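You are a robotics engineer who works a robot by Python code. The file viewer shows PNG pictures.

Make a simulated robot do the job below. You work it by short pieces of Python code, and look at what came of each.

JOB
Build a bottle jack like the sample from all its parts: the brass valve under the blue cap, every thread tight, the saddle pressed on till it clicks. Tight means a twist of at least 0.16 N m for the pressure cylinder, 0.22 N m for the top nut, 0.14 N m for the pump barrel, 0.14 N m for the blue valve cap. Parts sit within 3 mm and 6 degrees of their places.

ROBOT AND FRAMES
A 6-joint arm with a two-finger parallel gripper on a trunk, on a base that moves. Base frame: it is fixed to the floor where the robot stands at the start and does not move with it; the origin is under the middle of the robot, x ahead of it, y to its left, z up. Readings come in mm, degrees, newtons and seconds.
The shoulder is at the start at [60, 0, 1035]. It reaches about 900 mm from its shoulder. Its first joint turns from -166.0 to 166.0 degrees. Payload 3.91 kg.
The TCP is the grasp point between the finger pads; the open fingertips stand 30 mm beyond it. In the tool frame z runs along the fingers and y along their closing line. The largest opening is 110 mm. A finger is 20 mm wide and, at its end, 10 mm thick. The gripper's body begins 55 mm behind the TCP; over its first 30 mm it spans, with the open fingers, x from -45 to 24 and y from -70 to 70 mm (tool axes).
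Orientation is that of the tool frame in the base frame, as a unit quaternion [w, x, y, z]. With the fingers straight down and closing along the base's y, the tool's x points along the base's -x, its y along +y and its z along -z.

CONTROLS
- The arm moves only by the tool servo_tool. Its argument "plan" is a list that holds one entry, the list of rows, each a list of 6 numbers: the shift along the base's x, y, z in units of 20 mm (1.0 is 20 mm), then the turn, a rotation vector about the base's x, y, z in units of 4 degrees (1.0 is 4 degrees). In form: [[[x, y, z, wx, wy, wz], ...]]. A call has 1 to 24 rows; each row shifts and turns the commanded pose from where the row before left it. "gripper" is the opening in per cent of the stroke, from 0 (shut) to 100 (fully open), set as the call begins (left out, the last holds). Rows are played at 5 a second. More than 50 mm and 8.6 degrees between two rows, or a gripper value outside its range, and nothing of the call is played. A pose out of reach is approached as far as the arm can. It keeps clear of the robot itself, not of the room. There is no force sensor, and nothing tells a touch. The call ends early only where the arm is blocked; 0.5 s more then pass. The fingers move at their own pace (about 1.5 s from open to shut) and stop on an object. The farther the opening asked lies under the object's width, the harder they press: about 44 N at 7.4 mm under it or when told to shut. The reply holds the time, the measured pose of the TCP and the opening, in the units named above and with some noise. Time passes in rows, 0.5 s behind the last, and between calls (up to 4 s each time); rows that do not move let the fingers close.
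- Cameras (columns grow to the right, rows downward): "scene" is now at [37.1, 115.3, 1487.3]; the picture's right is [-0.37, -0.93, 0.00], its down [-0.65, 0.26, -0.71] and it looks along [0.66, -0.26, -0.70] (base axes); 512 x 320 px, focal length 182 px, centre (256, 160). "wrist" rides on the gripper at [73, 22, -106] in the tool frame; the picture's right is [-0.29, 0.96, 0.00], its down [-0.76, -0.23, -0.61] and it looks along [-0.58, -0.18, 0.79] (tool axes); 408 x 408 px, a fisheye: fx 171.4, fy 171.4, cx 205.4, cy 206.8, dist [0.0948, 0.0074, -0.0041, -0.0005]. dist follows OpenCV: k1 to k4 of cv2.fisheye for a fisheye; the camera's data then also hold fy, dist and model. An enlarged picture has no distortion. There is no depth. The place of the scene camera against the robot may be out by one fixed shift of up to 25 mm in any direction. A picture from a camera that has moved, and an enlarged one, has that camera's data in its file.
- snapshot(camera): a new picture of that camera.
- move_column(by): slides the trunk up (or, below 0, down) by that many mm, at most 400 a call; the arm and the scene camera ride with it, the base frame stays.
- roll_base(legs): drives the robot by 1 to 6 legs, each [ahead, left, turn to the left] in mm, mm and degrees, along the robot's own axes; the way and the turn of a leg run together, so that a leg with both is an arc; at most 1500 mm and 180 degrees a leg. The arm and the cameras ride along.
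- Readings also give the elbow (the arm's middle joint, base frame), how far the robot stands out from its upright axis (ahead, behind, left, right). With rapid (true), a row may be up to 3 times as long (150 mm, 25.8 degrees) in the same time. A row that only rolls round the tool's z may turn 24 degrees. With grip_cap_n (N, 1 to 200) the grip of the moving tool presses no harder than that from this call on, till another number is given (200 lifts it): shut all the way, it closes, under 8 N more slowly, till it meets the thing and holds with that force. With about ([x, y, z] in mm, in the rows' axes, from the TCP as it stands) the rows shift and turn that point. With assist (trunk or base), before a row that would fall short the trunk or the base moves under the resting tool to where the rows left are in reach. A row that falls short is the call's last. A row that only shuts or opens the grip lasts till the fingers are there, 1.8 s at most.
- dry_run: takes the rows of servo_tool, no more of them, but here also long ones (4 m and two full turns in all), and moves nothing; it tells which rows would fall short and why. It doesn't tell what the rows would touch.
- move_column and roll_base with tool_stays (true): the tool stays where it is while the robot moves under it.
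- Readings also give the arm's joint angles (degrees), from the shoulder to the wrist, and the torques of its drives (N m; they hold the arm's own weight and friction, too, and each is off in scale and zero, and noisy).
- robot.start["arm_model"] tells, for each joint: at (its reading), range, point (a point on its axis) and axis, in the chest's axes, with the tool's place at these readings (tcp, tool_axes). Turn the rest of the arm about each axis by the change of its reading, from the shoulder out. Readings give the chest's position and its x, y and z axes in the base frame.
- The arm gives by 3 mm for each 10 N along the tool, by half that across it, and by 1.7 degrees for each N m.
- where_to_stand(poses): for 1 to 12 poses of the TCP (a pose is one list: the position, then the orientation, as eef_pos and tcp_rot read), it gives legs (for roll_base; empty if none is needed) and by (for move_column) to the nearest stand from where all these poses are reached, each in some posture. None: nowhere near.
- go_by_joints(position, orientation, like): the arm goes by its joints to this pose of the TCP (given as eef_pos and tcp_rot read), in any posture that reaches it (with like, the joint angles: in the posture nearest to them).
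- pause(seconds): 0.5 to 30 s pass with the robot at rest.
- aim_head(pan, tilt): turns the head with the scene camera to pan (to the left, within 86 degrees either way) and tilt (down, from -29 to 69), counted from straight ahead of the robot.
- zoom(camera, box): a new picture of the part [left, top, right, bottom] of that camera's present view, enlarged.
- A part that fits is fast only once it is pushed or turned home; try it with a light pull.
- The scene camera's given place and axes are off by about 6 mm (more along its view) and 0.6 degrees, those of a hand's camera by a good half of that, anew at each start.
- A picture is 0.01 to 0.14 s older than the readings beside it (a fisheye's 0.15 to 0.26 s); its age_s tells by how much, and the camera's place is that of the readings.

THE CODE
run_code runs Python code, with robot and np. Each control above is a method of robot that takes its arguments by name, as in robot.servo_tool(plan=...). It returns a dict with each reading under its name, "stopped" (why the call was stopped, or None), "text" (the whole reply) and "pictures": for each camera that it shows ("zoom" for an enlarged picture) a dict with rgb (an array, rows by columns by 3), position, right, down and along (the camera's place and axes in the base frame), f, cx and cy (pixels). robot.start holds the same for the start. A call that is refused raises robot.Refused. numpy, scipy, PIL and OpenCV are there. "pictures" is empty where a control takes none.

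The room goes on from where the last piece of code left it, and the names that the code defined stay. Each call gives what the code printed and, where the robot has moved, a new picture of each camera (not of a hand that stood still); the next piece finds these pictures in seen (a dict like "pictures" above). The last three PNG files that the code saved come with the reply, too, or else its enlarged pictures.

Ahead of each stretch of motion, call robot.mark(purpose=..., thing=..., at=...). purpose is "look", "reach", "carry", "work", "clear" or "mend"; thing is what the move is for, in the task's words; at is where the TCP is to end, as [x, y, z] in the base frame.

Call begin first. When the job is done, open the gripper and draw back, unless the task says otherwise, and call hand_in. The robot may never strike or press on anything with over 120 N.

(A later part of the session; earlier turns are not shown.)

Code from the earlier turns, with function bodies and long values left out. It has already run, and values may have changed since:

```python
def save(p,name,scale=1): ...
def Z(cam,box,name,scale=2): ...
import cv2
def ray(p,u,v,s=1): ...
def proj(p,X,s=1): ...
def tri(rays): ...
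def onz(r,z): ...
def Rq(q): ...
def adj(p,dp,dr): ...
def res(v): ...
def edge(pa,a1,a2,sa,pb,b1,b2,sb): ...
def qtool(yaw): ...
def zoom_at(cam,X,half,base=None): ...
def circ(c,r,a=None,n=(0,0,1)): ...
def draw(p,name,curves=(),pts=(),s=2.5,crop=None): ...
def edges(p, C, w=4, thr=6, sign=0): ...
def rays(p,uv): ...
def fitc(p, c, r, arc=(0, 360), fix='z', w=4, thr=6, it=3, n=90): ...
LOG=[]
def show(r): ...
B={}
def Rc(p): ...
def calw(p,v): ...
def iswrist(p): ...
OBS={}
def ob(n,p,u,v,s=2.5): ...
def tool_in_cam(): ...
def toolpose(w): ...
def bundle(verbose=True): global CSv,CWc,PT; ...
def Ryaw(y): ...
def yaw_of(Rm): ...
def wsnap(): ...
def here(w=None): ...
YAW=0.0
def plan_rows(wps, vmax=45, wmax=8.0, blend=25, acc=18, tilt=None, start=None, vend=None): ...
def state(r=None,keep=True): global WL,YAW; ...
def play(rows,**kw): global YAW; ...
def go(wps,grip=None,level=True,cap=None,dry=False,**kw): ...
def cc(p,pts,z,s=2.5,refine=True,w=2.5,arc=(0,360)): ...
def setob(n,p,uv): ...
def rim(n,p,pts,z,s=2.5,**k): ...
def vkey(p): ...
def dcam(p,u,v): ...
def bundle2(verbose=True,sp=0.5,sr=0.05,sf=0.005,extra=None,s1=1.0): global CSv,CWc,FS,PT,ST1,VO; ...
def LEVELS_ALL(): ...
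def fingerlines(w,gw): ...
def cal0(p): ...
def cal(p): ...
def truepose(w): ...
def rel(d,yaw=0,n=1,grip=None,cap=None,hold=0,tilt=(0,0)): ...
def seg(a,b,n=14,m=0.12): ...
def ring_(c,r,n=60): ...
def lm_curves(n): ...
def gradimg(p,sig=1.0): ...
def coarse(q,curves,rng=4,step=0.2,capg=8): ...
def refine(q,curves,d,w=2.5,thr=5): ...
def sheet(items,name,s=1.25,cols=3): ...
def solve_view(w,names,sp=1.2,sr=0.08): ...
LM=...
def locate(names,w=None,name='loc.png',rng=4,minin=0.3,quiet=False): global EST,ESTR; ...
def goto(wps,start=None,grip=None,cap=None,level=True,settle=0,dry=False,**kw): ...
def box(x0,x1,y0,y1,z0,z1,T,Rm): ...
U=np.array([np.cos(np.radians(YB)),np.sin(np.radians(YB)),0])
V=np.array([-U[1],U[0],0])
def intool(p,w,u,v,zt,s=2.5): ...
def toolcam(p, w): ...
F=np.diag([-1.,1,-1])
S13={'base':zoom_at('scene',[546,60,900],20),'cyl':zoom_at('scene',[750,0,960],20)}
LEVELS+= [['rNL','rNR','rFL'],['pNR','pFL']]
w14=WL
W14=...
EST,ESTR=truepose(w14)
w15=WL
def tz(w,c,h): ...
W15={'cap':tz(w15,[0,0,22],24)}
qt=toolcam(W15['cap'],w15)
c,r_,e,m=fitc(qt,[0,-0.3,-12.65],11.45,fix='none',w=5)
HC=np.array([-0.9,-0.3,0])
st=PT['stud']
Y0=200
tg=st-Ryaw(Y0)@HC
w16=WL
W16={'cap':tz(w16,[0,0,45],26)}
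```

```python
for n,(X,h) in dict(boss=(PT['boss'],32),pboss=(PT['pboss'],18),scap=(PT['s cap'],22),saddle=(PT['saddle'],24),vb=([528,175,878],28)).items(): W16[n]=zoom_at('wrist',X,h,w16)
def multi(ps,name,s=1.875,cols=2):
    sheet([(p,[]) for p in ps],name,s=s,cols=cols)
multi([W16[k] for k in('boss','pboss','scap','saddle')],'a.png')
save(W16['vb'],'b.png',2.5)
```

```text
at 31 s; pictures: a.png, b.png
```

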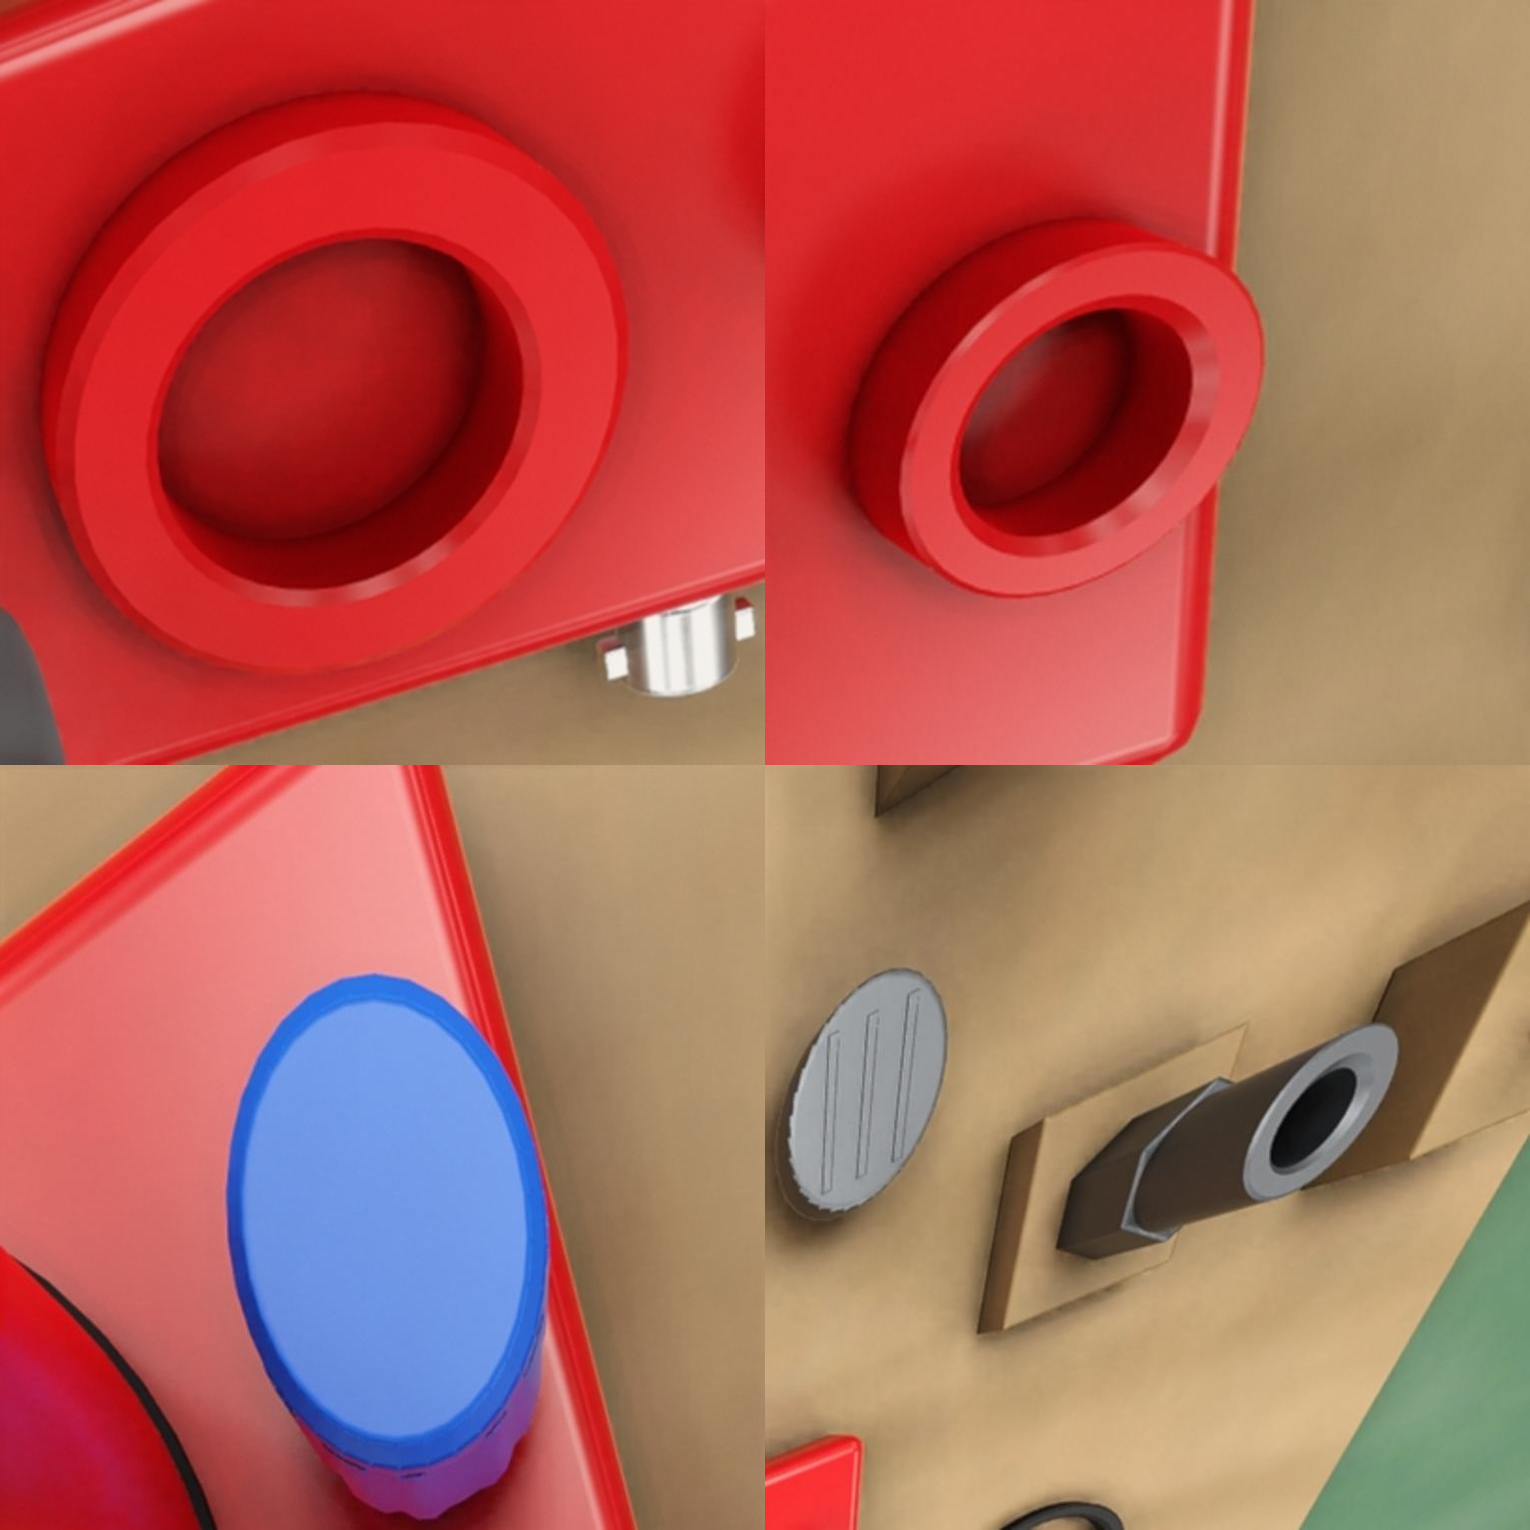

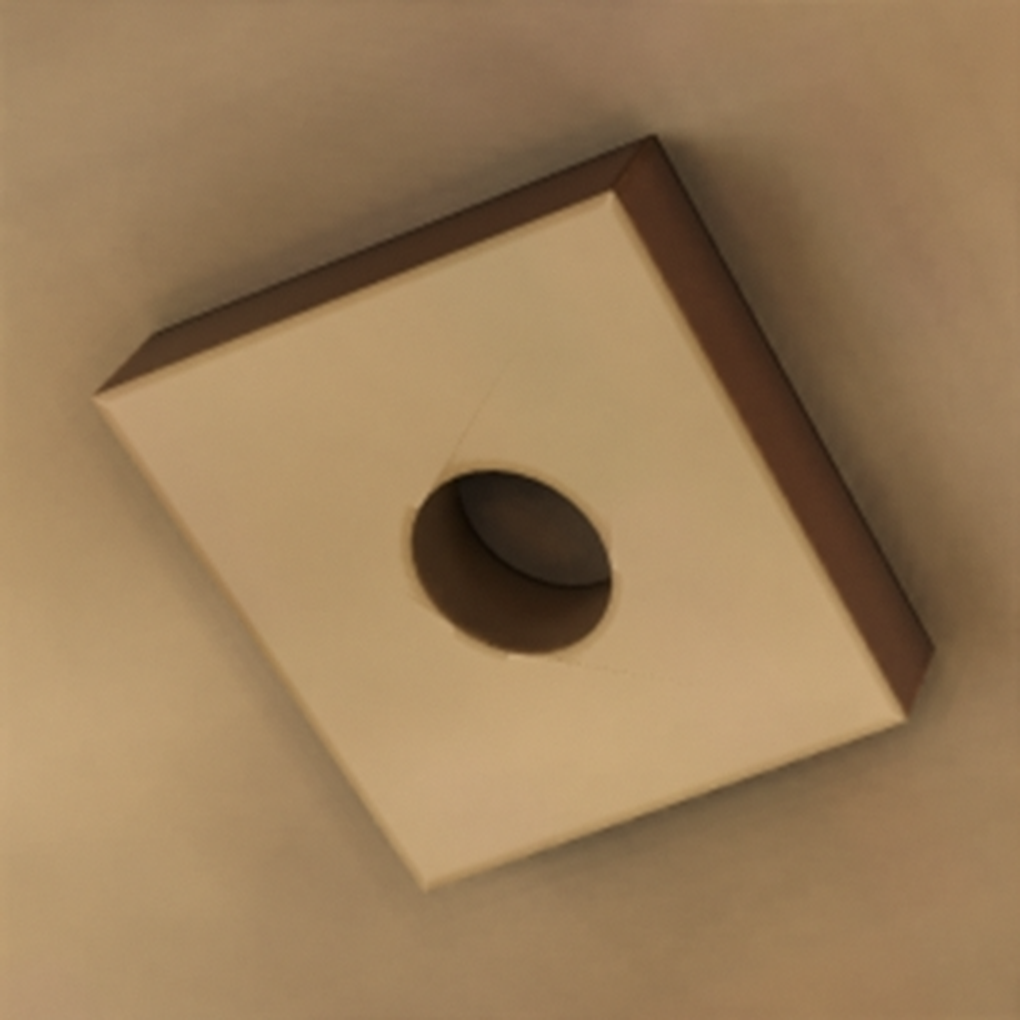

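```python
s_=1.875
rim('boss',W16['boss'],[(375,227),(147,445),(305,606),(542,380)],902.4,s=s_,refine=False)
rim('pboss',W16['pboss'],[(370,294),(186,470),(265,557),(455,370)],899.4,s=s_,refine=False)
rim('s cap',W16['scap'],[(378,235),(243,425),(392,672),(528,470)],925,s=s_)
rim('barreltop',W16['saddle'],[(585,291),(496,390),(517,416),(609,320)],919,s=s_,refine=False)
ob('bNL',W16['saddle'],237,566,s_);ob('bFL',W16['saddle'],280,354,s_);ob('bFR',W16['saddle'],482,258,s_)
ob('vFR',W16['vb'],612,192);ob('vFL',W16['vb'],93,398);ob('vNL',W16['vb'],426,891);ob('vNR',W16['vb'],907,721)
bundle2(verbose=['stud','boss','pboss','s cap','barreltop','bNL','bFL','vFR','vFL','vNL','vNR','bNLb'],sp=1.1,sr=0.08,s1=0.5,sf=0.002)
EST,ESTR=truepose(w16);st=PT['stud'];print(EST,'stud in tool',ESTR.T@(st-EST))
qt=toolcam(W16['cap'],w16);s_t=F@ESTR.T@(st-EST)
c,r_,e,m=fitc(qt,s_t-[0,0,1],9,arc=(125,205),fix='none',w=5);print('stud rim, up-frame',c,m,'map',s_t)
c2,r_,e,m=fitc(qt,[0.9,-0.3,-12.65],11.5,fix='none',w=3);print('cap',c2,m)
draw(qt,'a.png',[circ(s_t-[0,0,1],9),circ(s_t,8.04),circ(s_t-[0,0,20],9),circ(c2,11.5),circ(c2-[0,0,25],13)])
```

```text
boss [552.46  52.49 902.4 ] r 17.36 med 0.00 [342.27 428.2 ]
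pboss [574.85   0.82 899.4 ] r 9.46 med 0.00 [318.79 430.24]
s cap [647.42 125.63 925.  ] r 11.39 med 0.06 [385.44 471.26]
barreltop [668.22 -42.11 919.  ] r 7.62 med 0.00 [550.95 356.23]
cost 74.3 scene [ 2.03 15.78 -3.05  0.49 -0.42  0.49] wrist [-3.2  -3.15 -3.59  0.08  0.35  0.27] [0.27 0.27 0.41 0.09 0.09 0.08] f% [ 0.03 -0.03] stand1 [ 0.13 -0.12 -0.   -0.01]
   s [  37.1  115.3 1487.3] [-0.22 -0.13 -0.04 -0.01 -0.01 -0.01]
   w [ 337.  -110.9 1252.3] [ 0.42 -0.71 -1.15 -0.01  0.05 -0.04]
   w [ 452.8  198.7 1090.7] [ 0.43  0.6   0.43  0.02 -0.02  0.01]
   w [ 457.5  197.6 1025.3] [-1.92 -0.88  0.38 -0.03  0.02 -0.01]
   s [ 149.8  -35.1 1487.3] [ 0.29  0.07 -0.11  0.    0.01  0.01]
   w [ 458.8  199.8 1026.8] [-2.44 -0.22 -1.02  0.07 -0.    0.05]
   w [ 460.5  126.6 1071.8] [-0.08  1.05 -1.04  0.01  0.01  0.01]
   w [ 518.9  211.5 1027.6] [ 0.86  0.25  0.45 -0.01 -0.02 -0.01]
   w [ 520.   209.5 1018.4] [-0.03  0.75  0.45 -0.   -0.   -0.  ]
   w [ 609.5  109.5 1068.1] [ 1.74 -0.27  1.16 -0.03 -0.04 -0.12]
   w [ 451.  -261.8 1252.6] [-0.91  0.22 -1.1  -0.03  0.03  0.04]
   w [ 753.1 -114.  1109.8] [ 0.54 -0.39 -0.45  0.    0.    0.01]
   s [ 150.8  -34.2 1487.2] [-0.05  0.1   0.14  0.02 -0.01  0.01]
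   w [ 755.9 -114.7 1011.7] [-0.68 -0.48  1.34  0.03  0.01  0.  ]
   s [ 150.   -33.7 1487.2] [-0.01  0.02 -0.    0.    0.    0.  ]
s cap [649.86 125.3  924.11] [0.67 0.56 0.98] [1.7 1.3 1.7 0.6]
stud [531.82 104.22 909.07] [0.48 0.44 0.64] [1.5 1.8 0.3 0.7 0.5 0.2 0.2 0.3 0.6 0.2 0.3]
barreltop [670.78 -44.82 918.59] [0.59 0.47 0.65] [0.8 0.2 0.5 1.4 0.2 0.9 0.5]
boss [553.81  51.95 902.22] [0.49 0.43 0.64] [0.8 2.  1.7 1.  0.9 0.6 0.2 0.  1.3]
pboss [576.08  -0.68 899.05] [0.49 0.44 0.64] [0.5 0.4 1.2 0.7 0.5 0.7 0.6 0.6 0.5]
bNL [645.02 -34.7  878.58] [0.57 0.48 0.68] [1.8 0.3 0.7 0.2 1.1]
bNLb [645.05 -34.7  869.94] [0.58 0.47 0.75] [1.2 1.4 0.6 0.5 1.1]
bFL [681.25 -19.05 878.52] [0.6  0.49 0.69] [0.5 0.8 0.5 0.1 0.6]
vNR [519.42 154.43 879.26] [0.53 0.47 0.73] [0.9 0.2 0.3 0.5]
vFR [550.3  167.63 879.25] [0.55 0.47 0.73] [1.  0.5 0.6 0.3 0.2]
vNL [506.26 185.37 879.23] [0.55 0.51 0.75] [0.6 1.6 0.6]
vFL [537.15 198.49 879.2 ] [0.57 0.51 0.75] [0.1 1.  0.3]
known [0.6 0.7 1.7 0.8 1.5 0.3 2.4 1.3 1.  2.  0.6 1.1 2. ]
[534.23 104.74 963.7 ] stud in tool [-2.08 -0.45 54.64]
stud rim, up-frame [  2.86  -0.37 -55.64] 0.011324842843973393 map [  2.08  -0.45 -54.64]
cap [  1.06  -0.07 -12.65] 0.057213976374741904
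at 31 s; pictures: a.png
```

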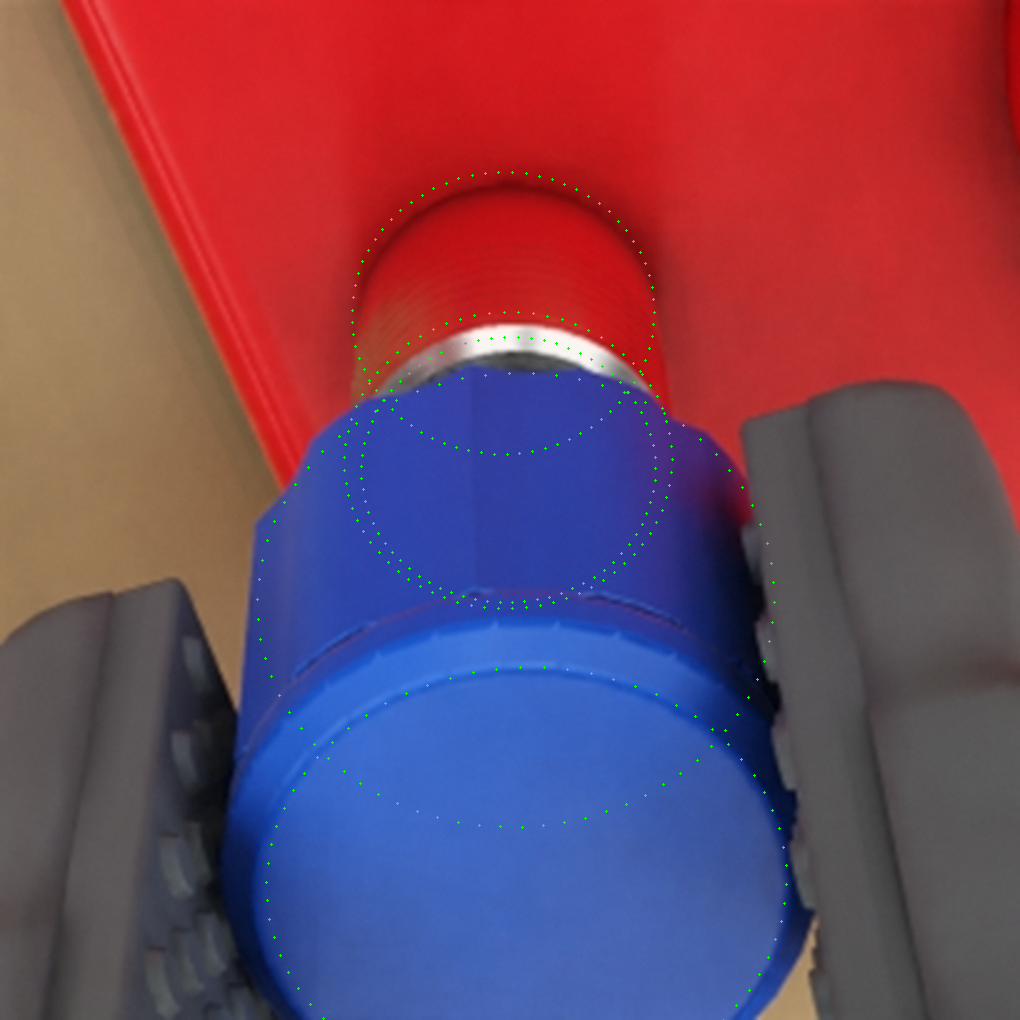

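```python
def ortho(p,c,half,res=0.25):
    q=cal0(p);g=np.arange(-half,half,res);X=np.array(c)+g[None,:,None]*(-V)+g[:,None,None]*(-U)
    uv=proj(q,X).astype(np.float32)-0.5
    return cv2.remap(p['rgb'],uv[...,0],uv[...,1],cv2.INTER_CUBIC)
def shift(pa,pb,c,half,res=0.25):
    a=ortho(pa,c,half,res).astype(np.float32);b=ortho(pb,c,half+4,res).astype(np.float32)
    m=cv2.matchTemplate(b,a,cv2.TM_CCOEFF_NORMED);j,i=np.unravel_index(m.argmax(),m.shape)
    def sub(y0,y1,y2): return 0.5*(y0-y2)/(y0-2*y1+y2)
    try: di=i+sub(*m[j,i-1:i+2]);dj=j+sub(*m[j-1:j+2,i])
    except Exception: di,dj=i,j
    return np.array([-(dj*res-4),-(di*res-4)]),m.max()
b0=PT['boss']
FEAT=dict(cornerNL=b0-35*U+75*V-[0,0,16],cornerFL=b0+35*U+75*V-[0,0,16],cornerNR=b0-35*U-75*V-[0,0,16],cornerFR=b0+35*U-75*V-[0,0,16],boss=b0,pboss=PT['pboss'],vblk=PT['vNR'],scap=PT['s cap'],samplecorner=np.array([622,95,886.]))
for n,c in FEAT.items(): print(n,*shift(B['base'],S13['base'],c,10 if n!='boss' else 20))
save(S13['base'],'a.png',2.5)
```

```text
cornerNL [-0.97 -0.42] 0.9913151
cornerFL [-1.07 -0.06] 0.9909913
cornerNR [-0.3  -0.45] 0.88807875
cornerFR [-0.29 -0.  ] 0.96389633
boss [-0.56 -0.24] 0.9959562
pboss [-0.4  -0.22] 0.9711198
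vblk [-0.16  0.06] 0.9810752
scap [-0.15  0.17] 0.98012316
samplecorner [-0.08  0.1 ] 0.99275655
at 31 s; pictures: a.png
```

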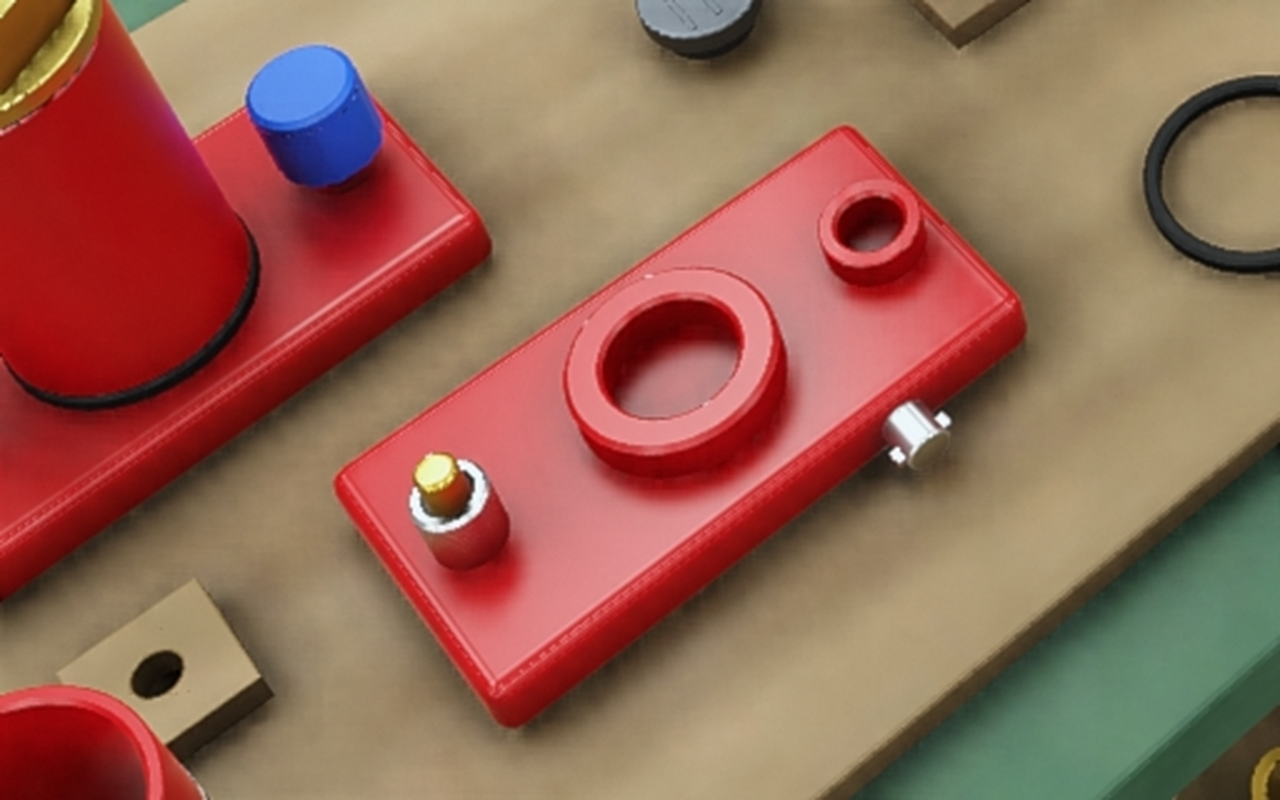

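```python
def rebase(d,names=('stud','boss','pboss')):
    for n,x in zip(names,d): PT[n]=PT[n]+x;OBS[n+'_old%d'%len(LOG)]=OBS[n];OBS[n]=[]
robot.mark(purpose='carry',thing='blue valve cap',at=[532,104,942])
d=Ryaw(YAW)@np.array([-1.85,0,0])
rows=np.zeros((6,6));rows[0,:3]=d+[0,0,-2];rows[1:,2]=[-4,-6,-5,-3,-2];rows[:,:3]/=20
r=play(rows);state(r)
w17=WL;locate(['s cap','boss','pboss'] if 's cap' in LM else ['boss','pboss'],name=None) if False else None
LM['s cap']=dict(r=[(11.45,0)])
PT['vhole']=(PT['vNR']+PT['vFR']+PT['vNL']+PT['vFL'])/4
c,r_,e,m,uv=cc(W16['vb'],[(490,469),(411,545),(530,654),(612,580)],PT['vhole'][2]-0.7);print(c,r_,PT['vhole'])
PT['vhole']=c;OBS['vhole']=[];setob('vhole',W16['vb'],uv);LM['vhole']=dict(r=[(r_,0)])
locate(['s cap','vhole','boss','pboss'])
W17={'cap':tz(w17,[0,0,35],26)};save(W17['cap'],'a.png',2.5)
```

```text
t 32.9 stop None eef [530.7, 103.4, 941.8] w 25.8 q [-35.2, 33.2, 0.0, 89.8, 0.0, 57.3, -164.8] tq [1.34, -14.33, -0.04, -6.93, 0.08, -0.32, 0.02] chest z 1034.8
   TCP [531.37 103.84 941.27] yaw 200.14 tilt [-0.15  0.34]
[527.99 176.76 878.54] 5.736157411003936 [528.28 176.48 879.24]
   s cap [ 0.13 -0.25] in 0.53; vhole [0. 0.] in 1.00; boss [-0.11 -0.07] in 0.76; pboss [0.08 0.24] in 0.33
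   view offset [ 0.27  0.76  0.29 -0.05 -0.01  0.08] sd [0.24 0.32 0.22]
   TRUE TCP [531.67 104.4  941.55] yaw -159.78 tilt [-0.2   0.33]
at 33 s; pictures: scene, wrist, loc.png, a.png
```

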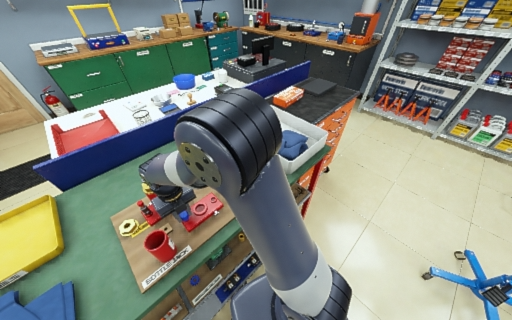

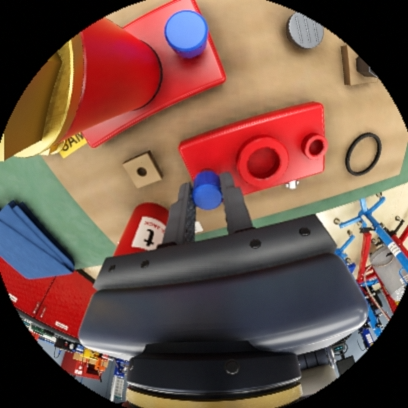

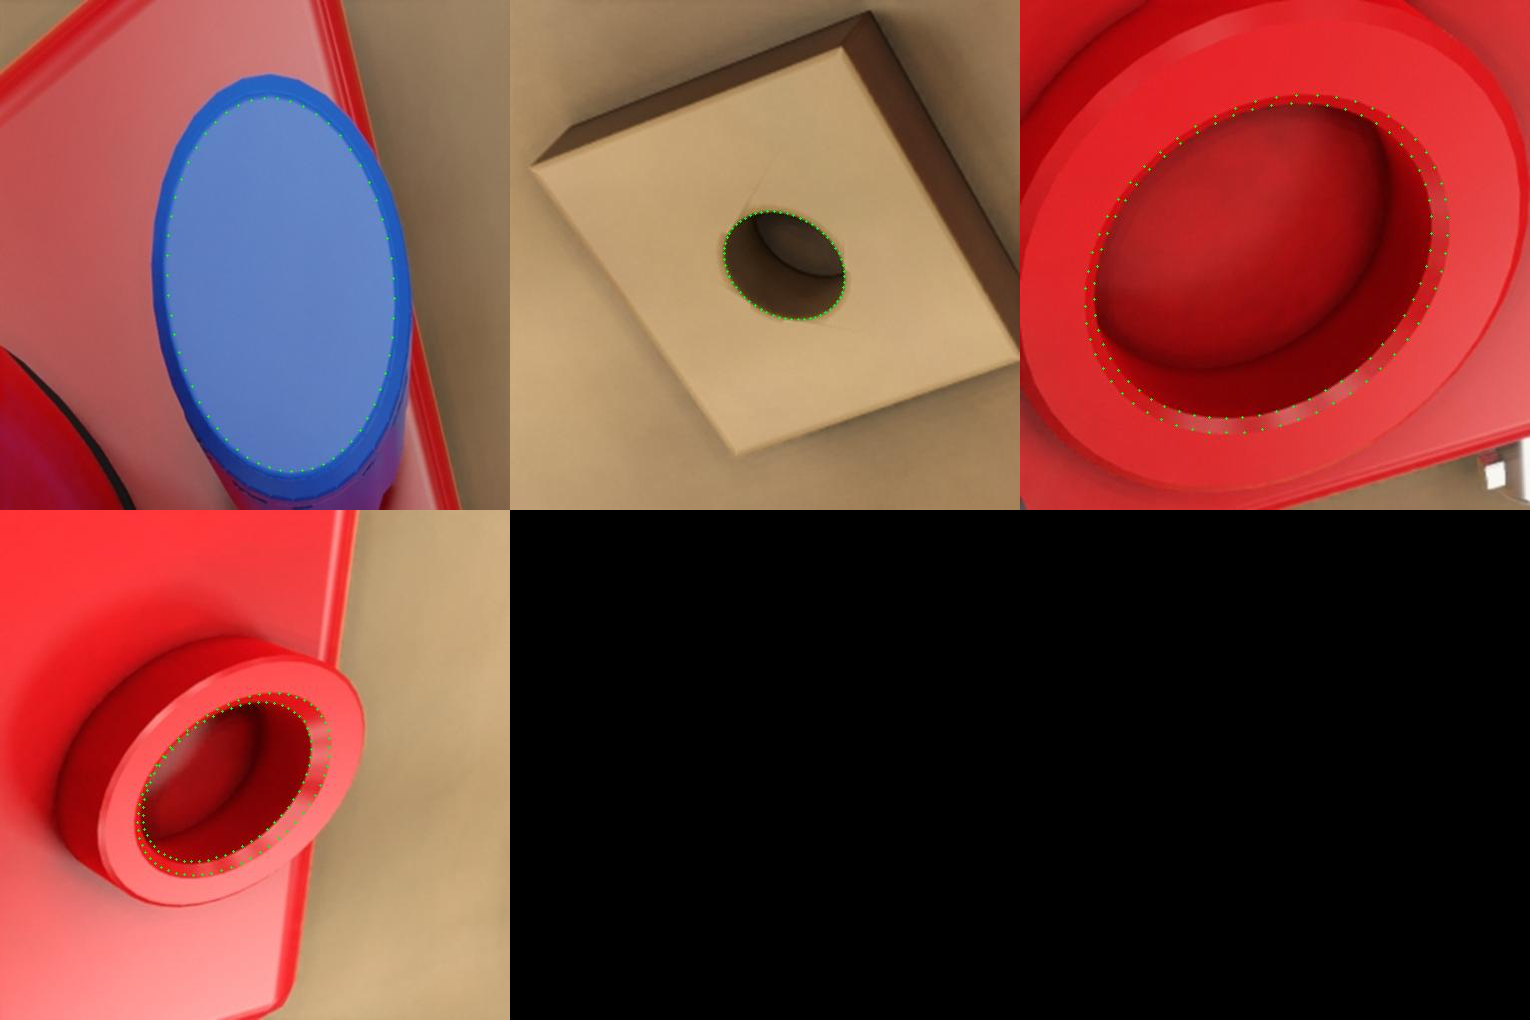

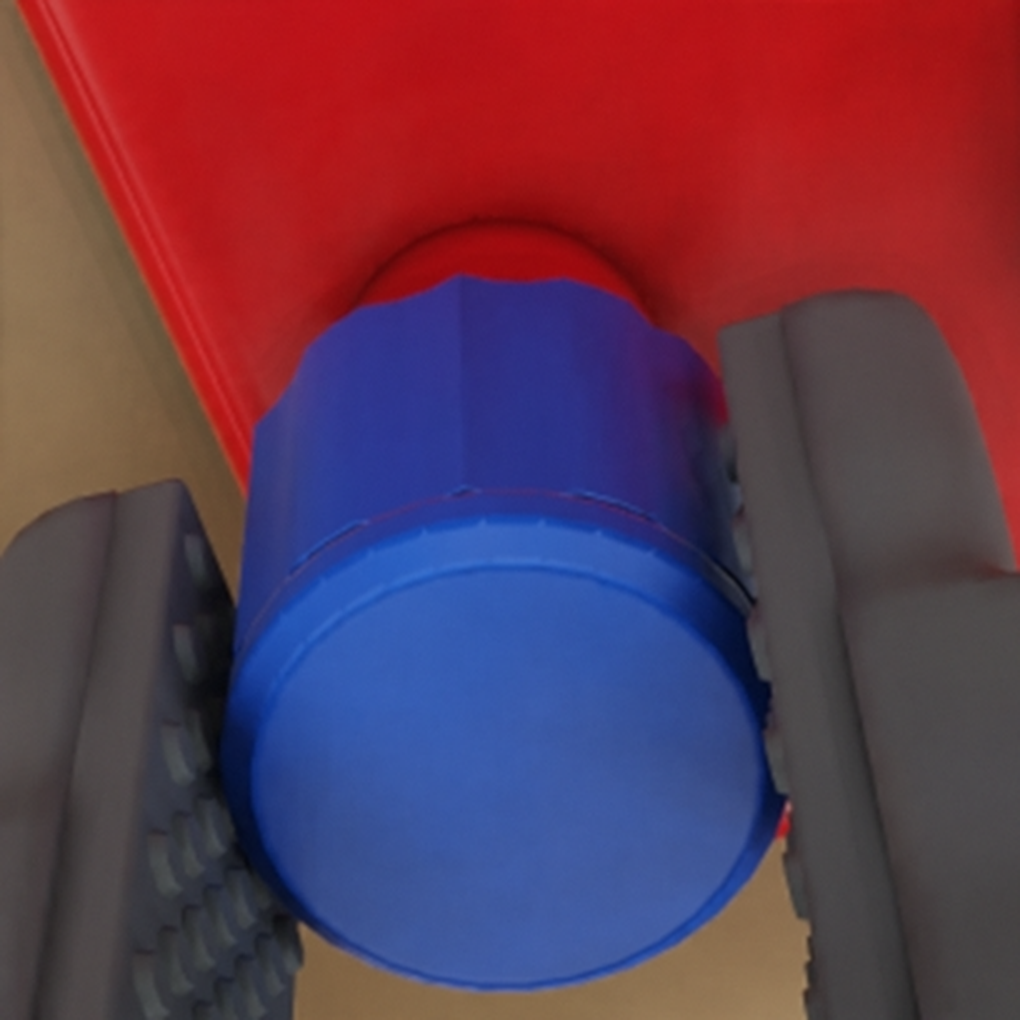

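```python
robot.mark(purpose='work',thing='blue valve cap',at=[532,104,938])
r=rel([0,0,-5],n=2)
locate(['s cap','vhole','boss','pboss'],name=None)
def held(c0,r,h=24,w=3,arc=(0,360),name=None):
    p=tz(WL,[-c0[0],c0[1],-c0[2]+6],h);qt=toolcam(p,WL);cv_=[ring_(np.array(c0,float),r)]
    d,sc=coarse(qt,cv_,2.5,0.1);c,r_,e,m=fitc(qt,np.array(c0)+d,r,fix='none',w=2,arc=arc)
    if name: draw(qt,name,[circ(c,r)])
    print('   held',c,'med %.2f'%m);return c,p
c,p=held([1,-0.3,-12.65],11.55,name='a.png')
```

```text
t 33.6 stop None eef [530.7, 103.4, 941.7] w 25.8 q [-35.3, 33.3, 0.0, 89.7, 0.0, 57.3, -164.7] tq [0.67, -8.35, -0.11, -4.87, 0.33, -0.88, 0.06] chest z 1035.1
   TCP [531.33 103.88 941.23] yaw 200.14 tilt [-0.19  0.31]
   s cap [ 0.22 -0.26] in 0.57; vhole [0. 0.] in 0.98; boss [-0.09 -0.04] in 0.94; pboss [0.01 0.15] in 0.28
   view offset [ 0.15  0.42 -1.1  -0.02 -0.01  0.08] sd [0.25 0.28 0.22]
   TRUE TCP [531.51 104.15 940.11] yaw -159.77 tilt [-0.21  0.3 ]
   held [  1.53  -0.3  -12.65] med 0.06
at 34 s; pictures: scene, wrist, a.png
```

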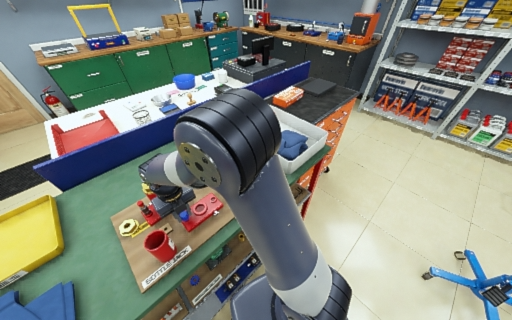

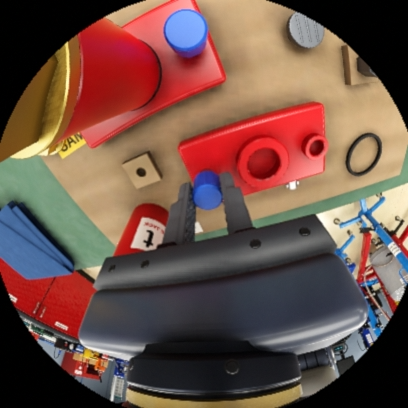

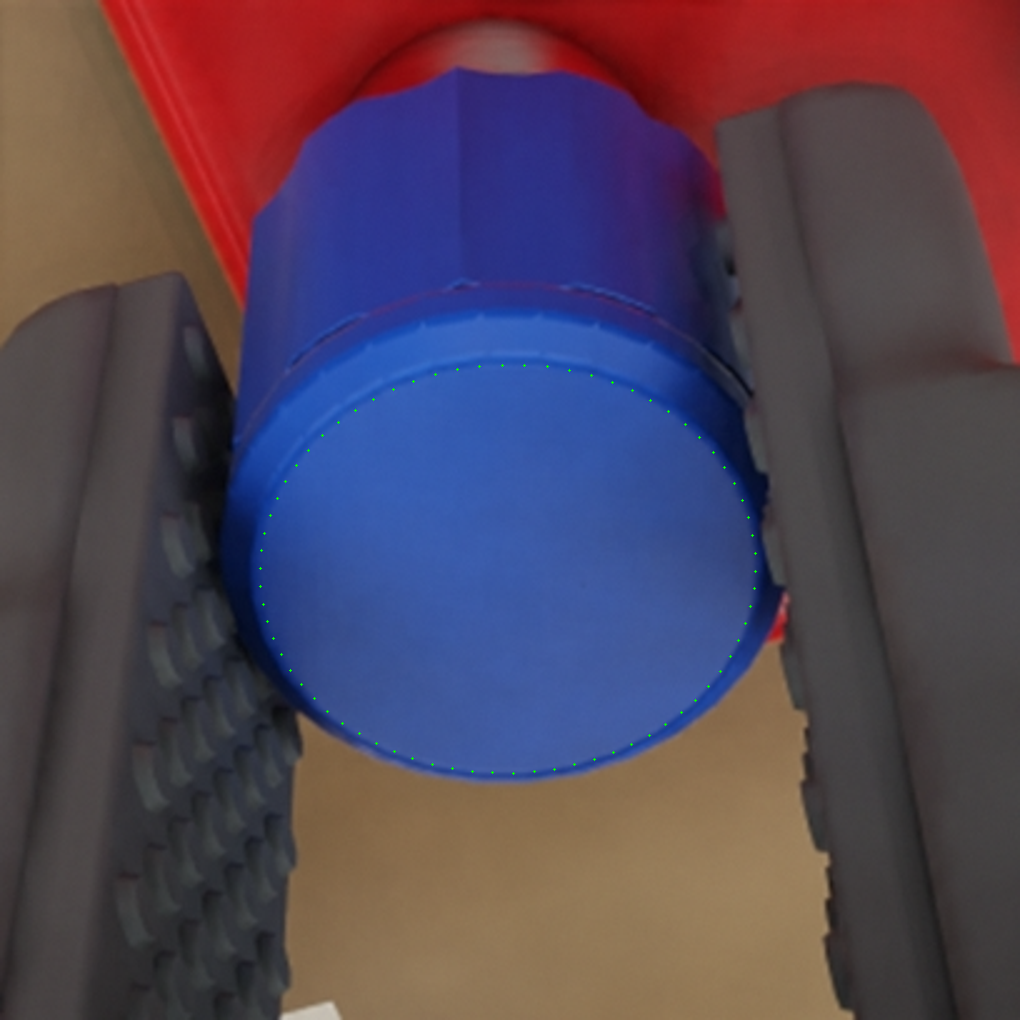

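```python
def screw(deg,ecc,dz=0,step=24,hold=0,grip=None):
    # clockwise seen from above; ecc = part's axis in the tool frame
    n=int(np.ceil(abs(deg)/step-1e-6));rows=np.zeros((n+hold,6));rows[:n,5]=-deg/n/4;rows[:n,2]=dz/20/n
    a=dict(about=(Ryaw(YAW)@np.array(ecc,float)).round(3).tolist()) if np.any(ecc) else {}
    if grip is not None: a['gripper']=grip/1.1
    r=play(rows,**a);state(r);return r
def basepose(name=None):
    p=zoom_at('scene',[546,60,900],20);o={n:shift(B['base'],p,c,10) for n,c in FEAT.items() if n in('cornerNL','cornerNR','cornerFR','pboss')}
    print('   base:',{n:(np.round(v[0],2).tolist(),round(float(v[1]),2)) for n,v in o.items()})
    if name: save(p,name,2.5)
    return p
robot.mark(purpose='work',thing='blue valve cap',at=[532,104,937])
try: r=screw(144,[-1.1,0,0],step=23.9,hold=1)
except robot.Refused as ex: print('refused',ex)
```

```text
t 35.5 stop None eef [531.7, 102.7, 941.7] w 25.7 q [-35.4, 33.0, 0.0, 90.2, -0.2, 56.5, -20.7] tq [1.21, -10.01, -0.01, -3.18, 0.26, 0.42, 0.06] chest z 1034.3
   TCP [531.27 103.49 939.58] yaw 56.22 tilt [-0.14 -0.29]
at 35 s; pictures: scene, wrist
```

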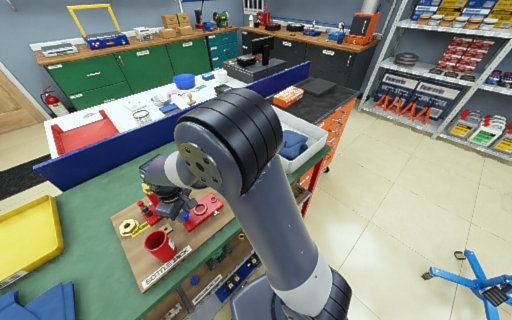

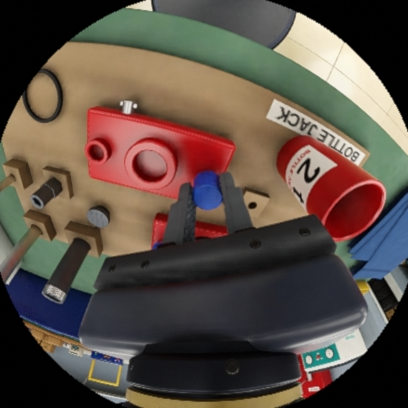

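```python
locate(['vhole','boss','pboss','sleeve top','barreltop'])
c,p=held([1,-0.3,-12.65],11.55,name='a.png');basepose('b.png');
```

```text
vhole [0.14 0.33] in 1.00; boss [-0.7 -0.1] in 0.78; pboss [-0.47  0.07] in 0.27; sleeve top [0. 0.] in 0.08; barreltop [ 0.13 -0.13] in 0.75
   view offset [ 0.7  -0.59 -0.03 -0.08  0.    1.3 ] sd [0.29 0.37 0.29]
   TRUE TCP [530.74 104.13 939.48] yaw 57.53 tilt [-0.21 -0.29]
   held [  1.4   -0.22 -12.65] med 0.09
   base: {'cornerNL': ([-1.01, -0.15], 0.86), 'cornerNR': ([-0.18, -0.23], 0.99), 'cornerFR': ([-0.19, 0.04], 0.99), 'pboss': ([-0.16, -0.14], 0.99)}
at 35 s; pictures: loc.png, a.png, b.png
```

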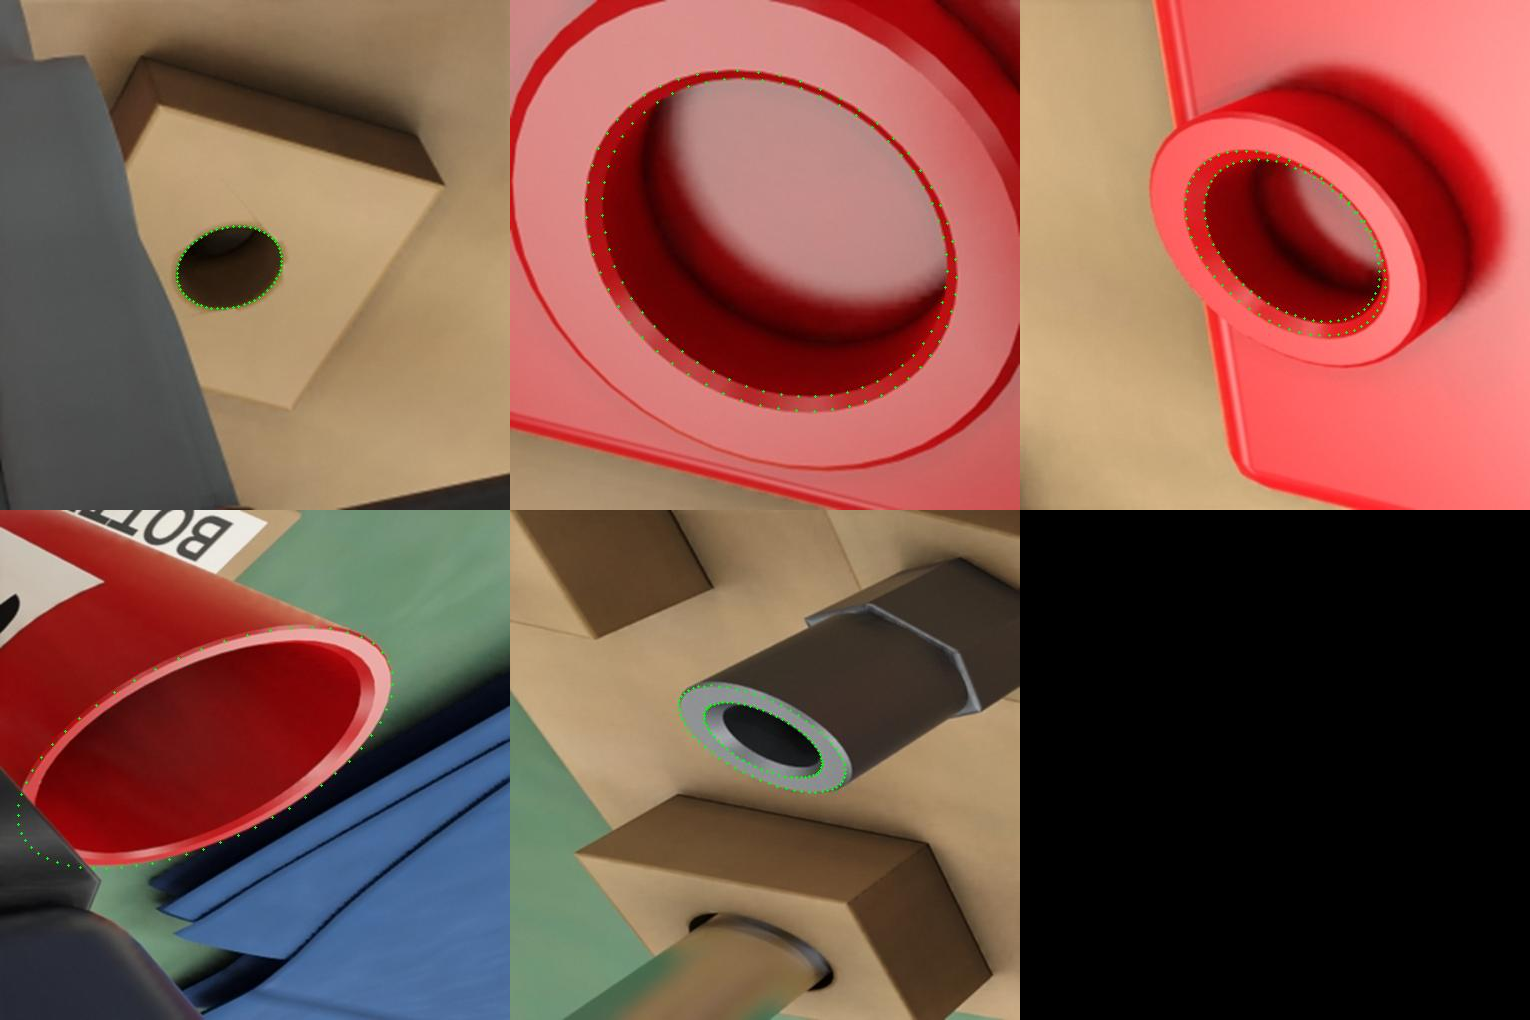

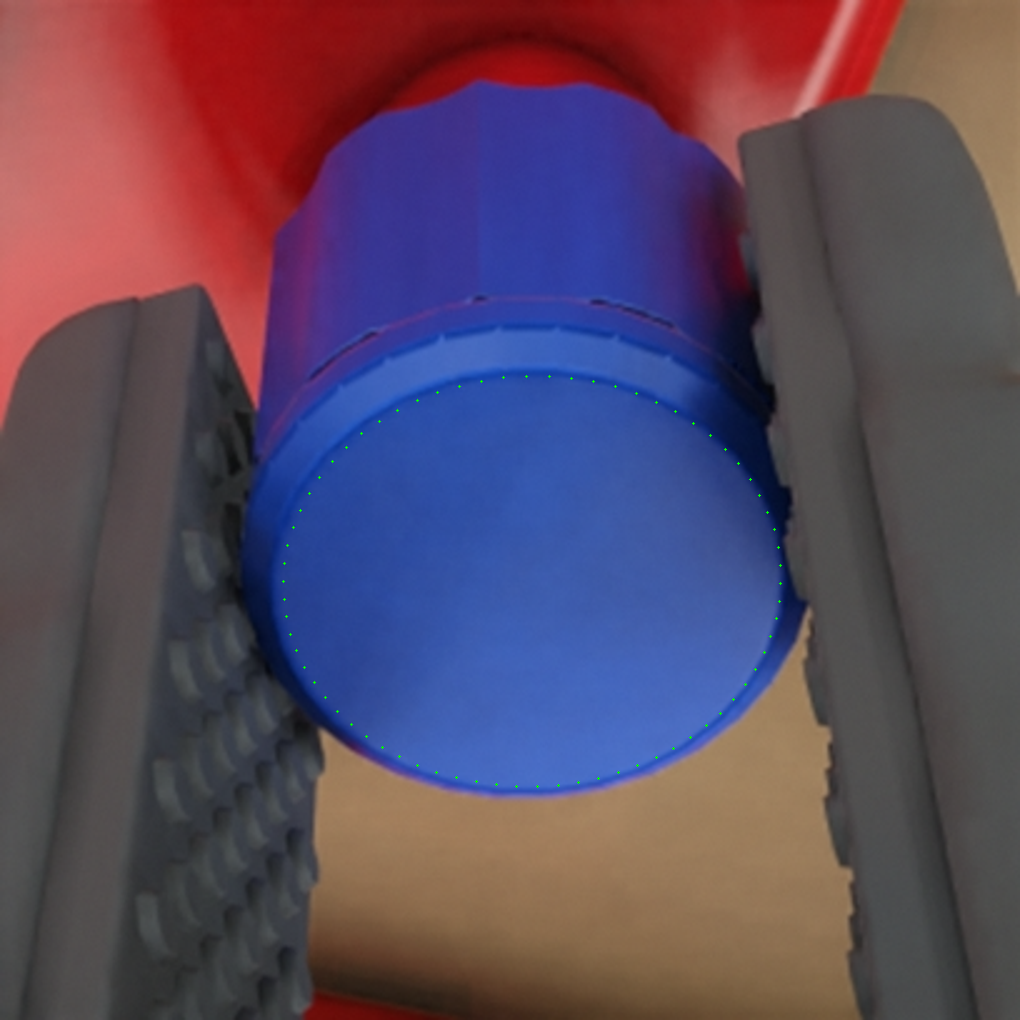

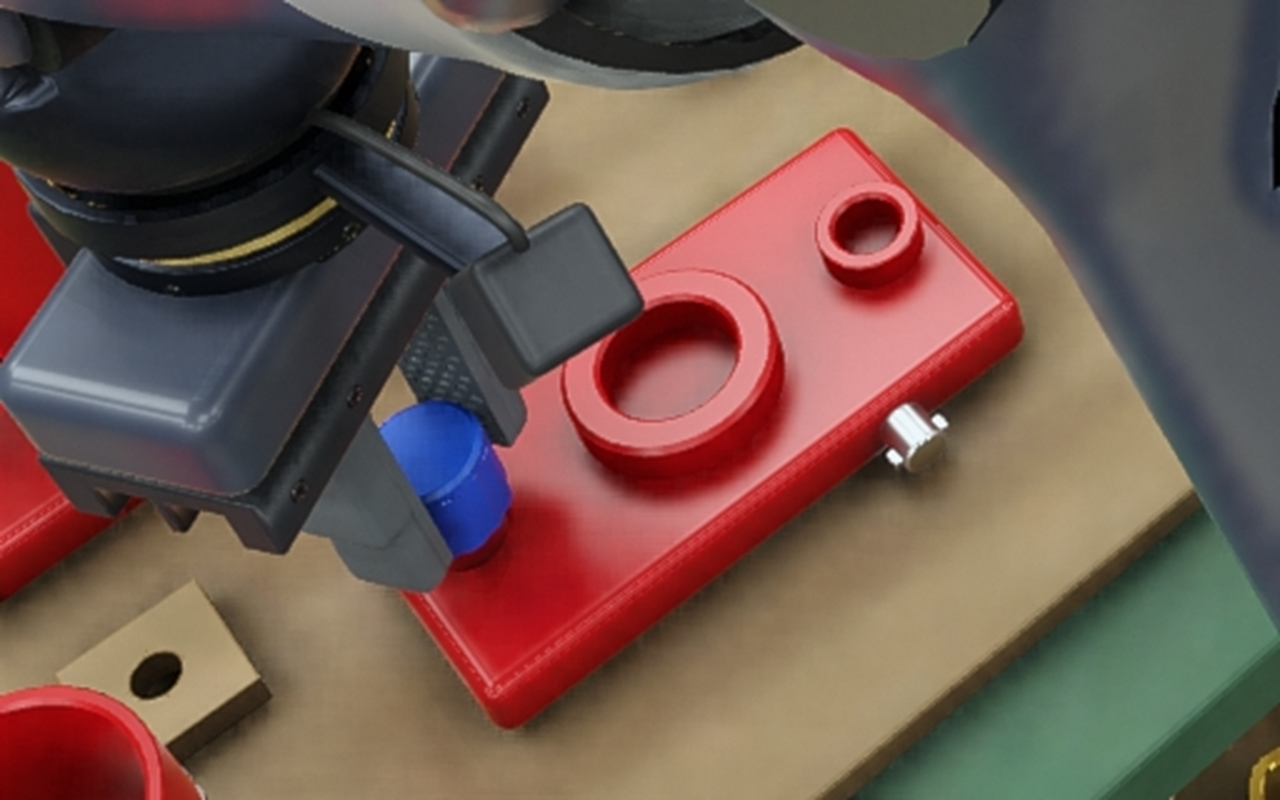

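```python
robot.mark(purpose='work',thing='blue valve cap',at=[531,104,938])
try: r=screw(150,[-1.2,0,0],dz=-1,step=23.9,hold=2)
except robot.Refused as ex:
    print('refused',ex);r=screw(150,[-1.2,0,0],step=23.9,hold=2)
locate(['vhole','sleeve top','s cap','nut top'])
c,p=held([1,-0.3,-12.65],11.55,name='a.png');basepose('b.png');
```

```text
t 37.3 stop None eef [531.3, 103.5, 941.4] w 25.7 q [-35.4, 33.3, 0.0, 90.1, -0.3, 56.6, 129.2] tq [-0.06, -9.83, -0.01, -4.27, 0.74, -0.6, 0.09] chest z 1034.4
   TCP [530.72 103.16 940.72] yaw -93.80 tilt [-0.2  -0.06]
nut top no view -30.0 is not a number from 0 to 408
   vhole [-0.07  0.21] in 1.00; sleeve top [0.41 0.07] in 0.53; s cap [ 0.1  -0.31] in 0.33
   view offset [-0.48  1.86 -1.94 -0.    0.06  0.73] sd [0.37 0.24 0.32]
   TRUE TCP [531.11 104.7  938.81] yaw -93.06 tilt [-0.2 -0. ]
   held [  1.81  -0.47 -12.65] med 0.09
   base: {'cornerNL': ([-0.98, -0.16], 0.85), 'cornerNR': ([-0.16, -0.25], 0.99), 'cornerFR': ([-0.19, 0.02], 0.98), 'pboss': ([-0.14, -0.13], 0.99)}
at 37 s; pictures: scene, wrist, loc.png, a.png, b.png
```

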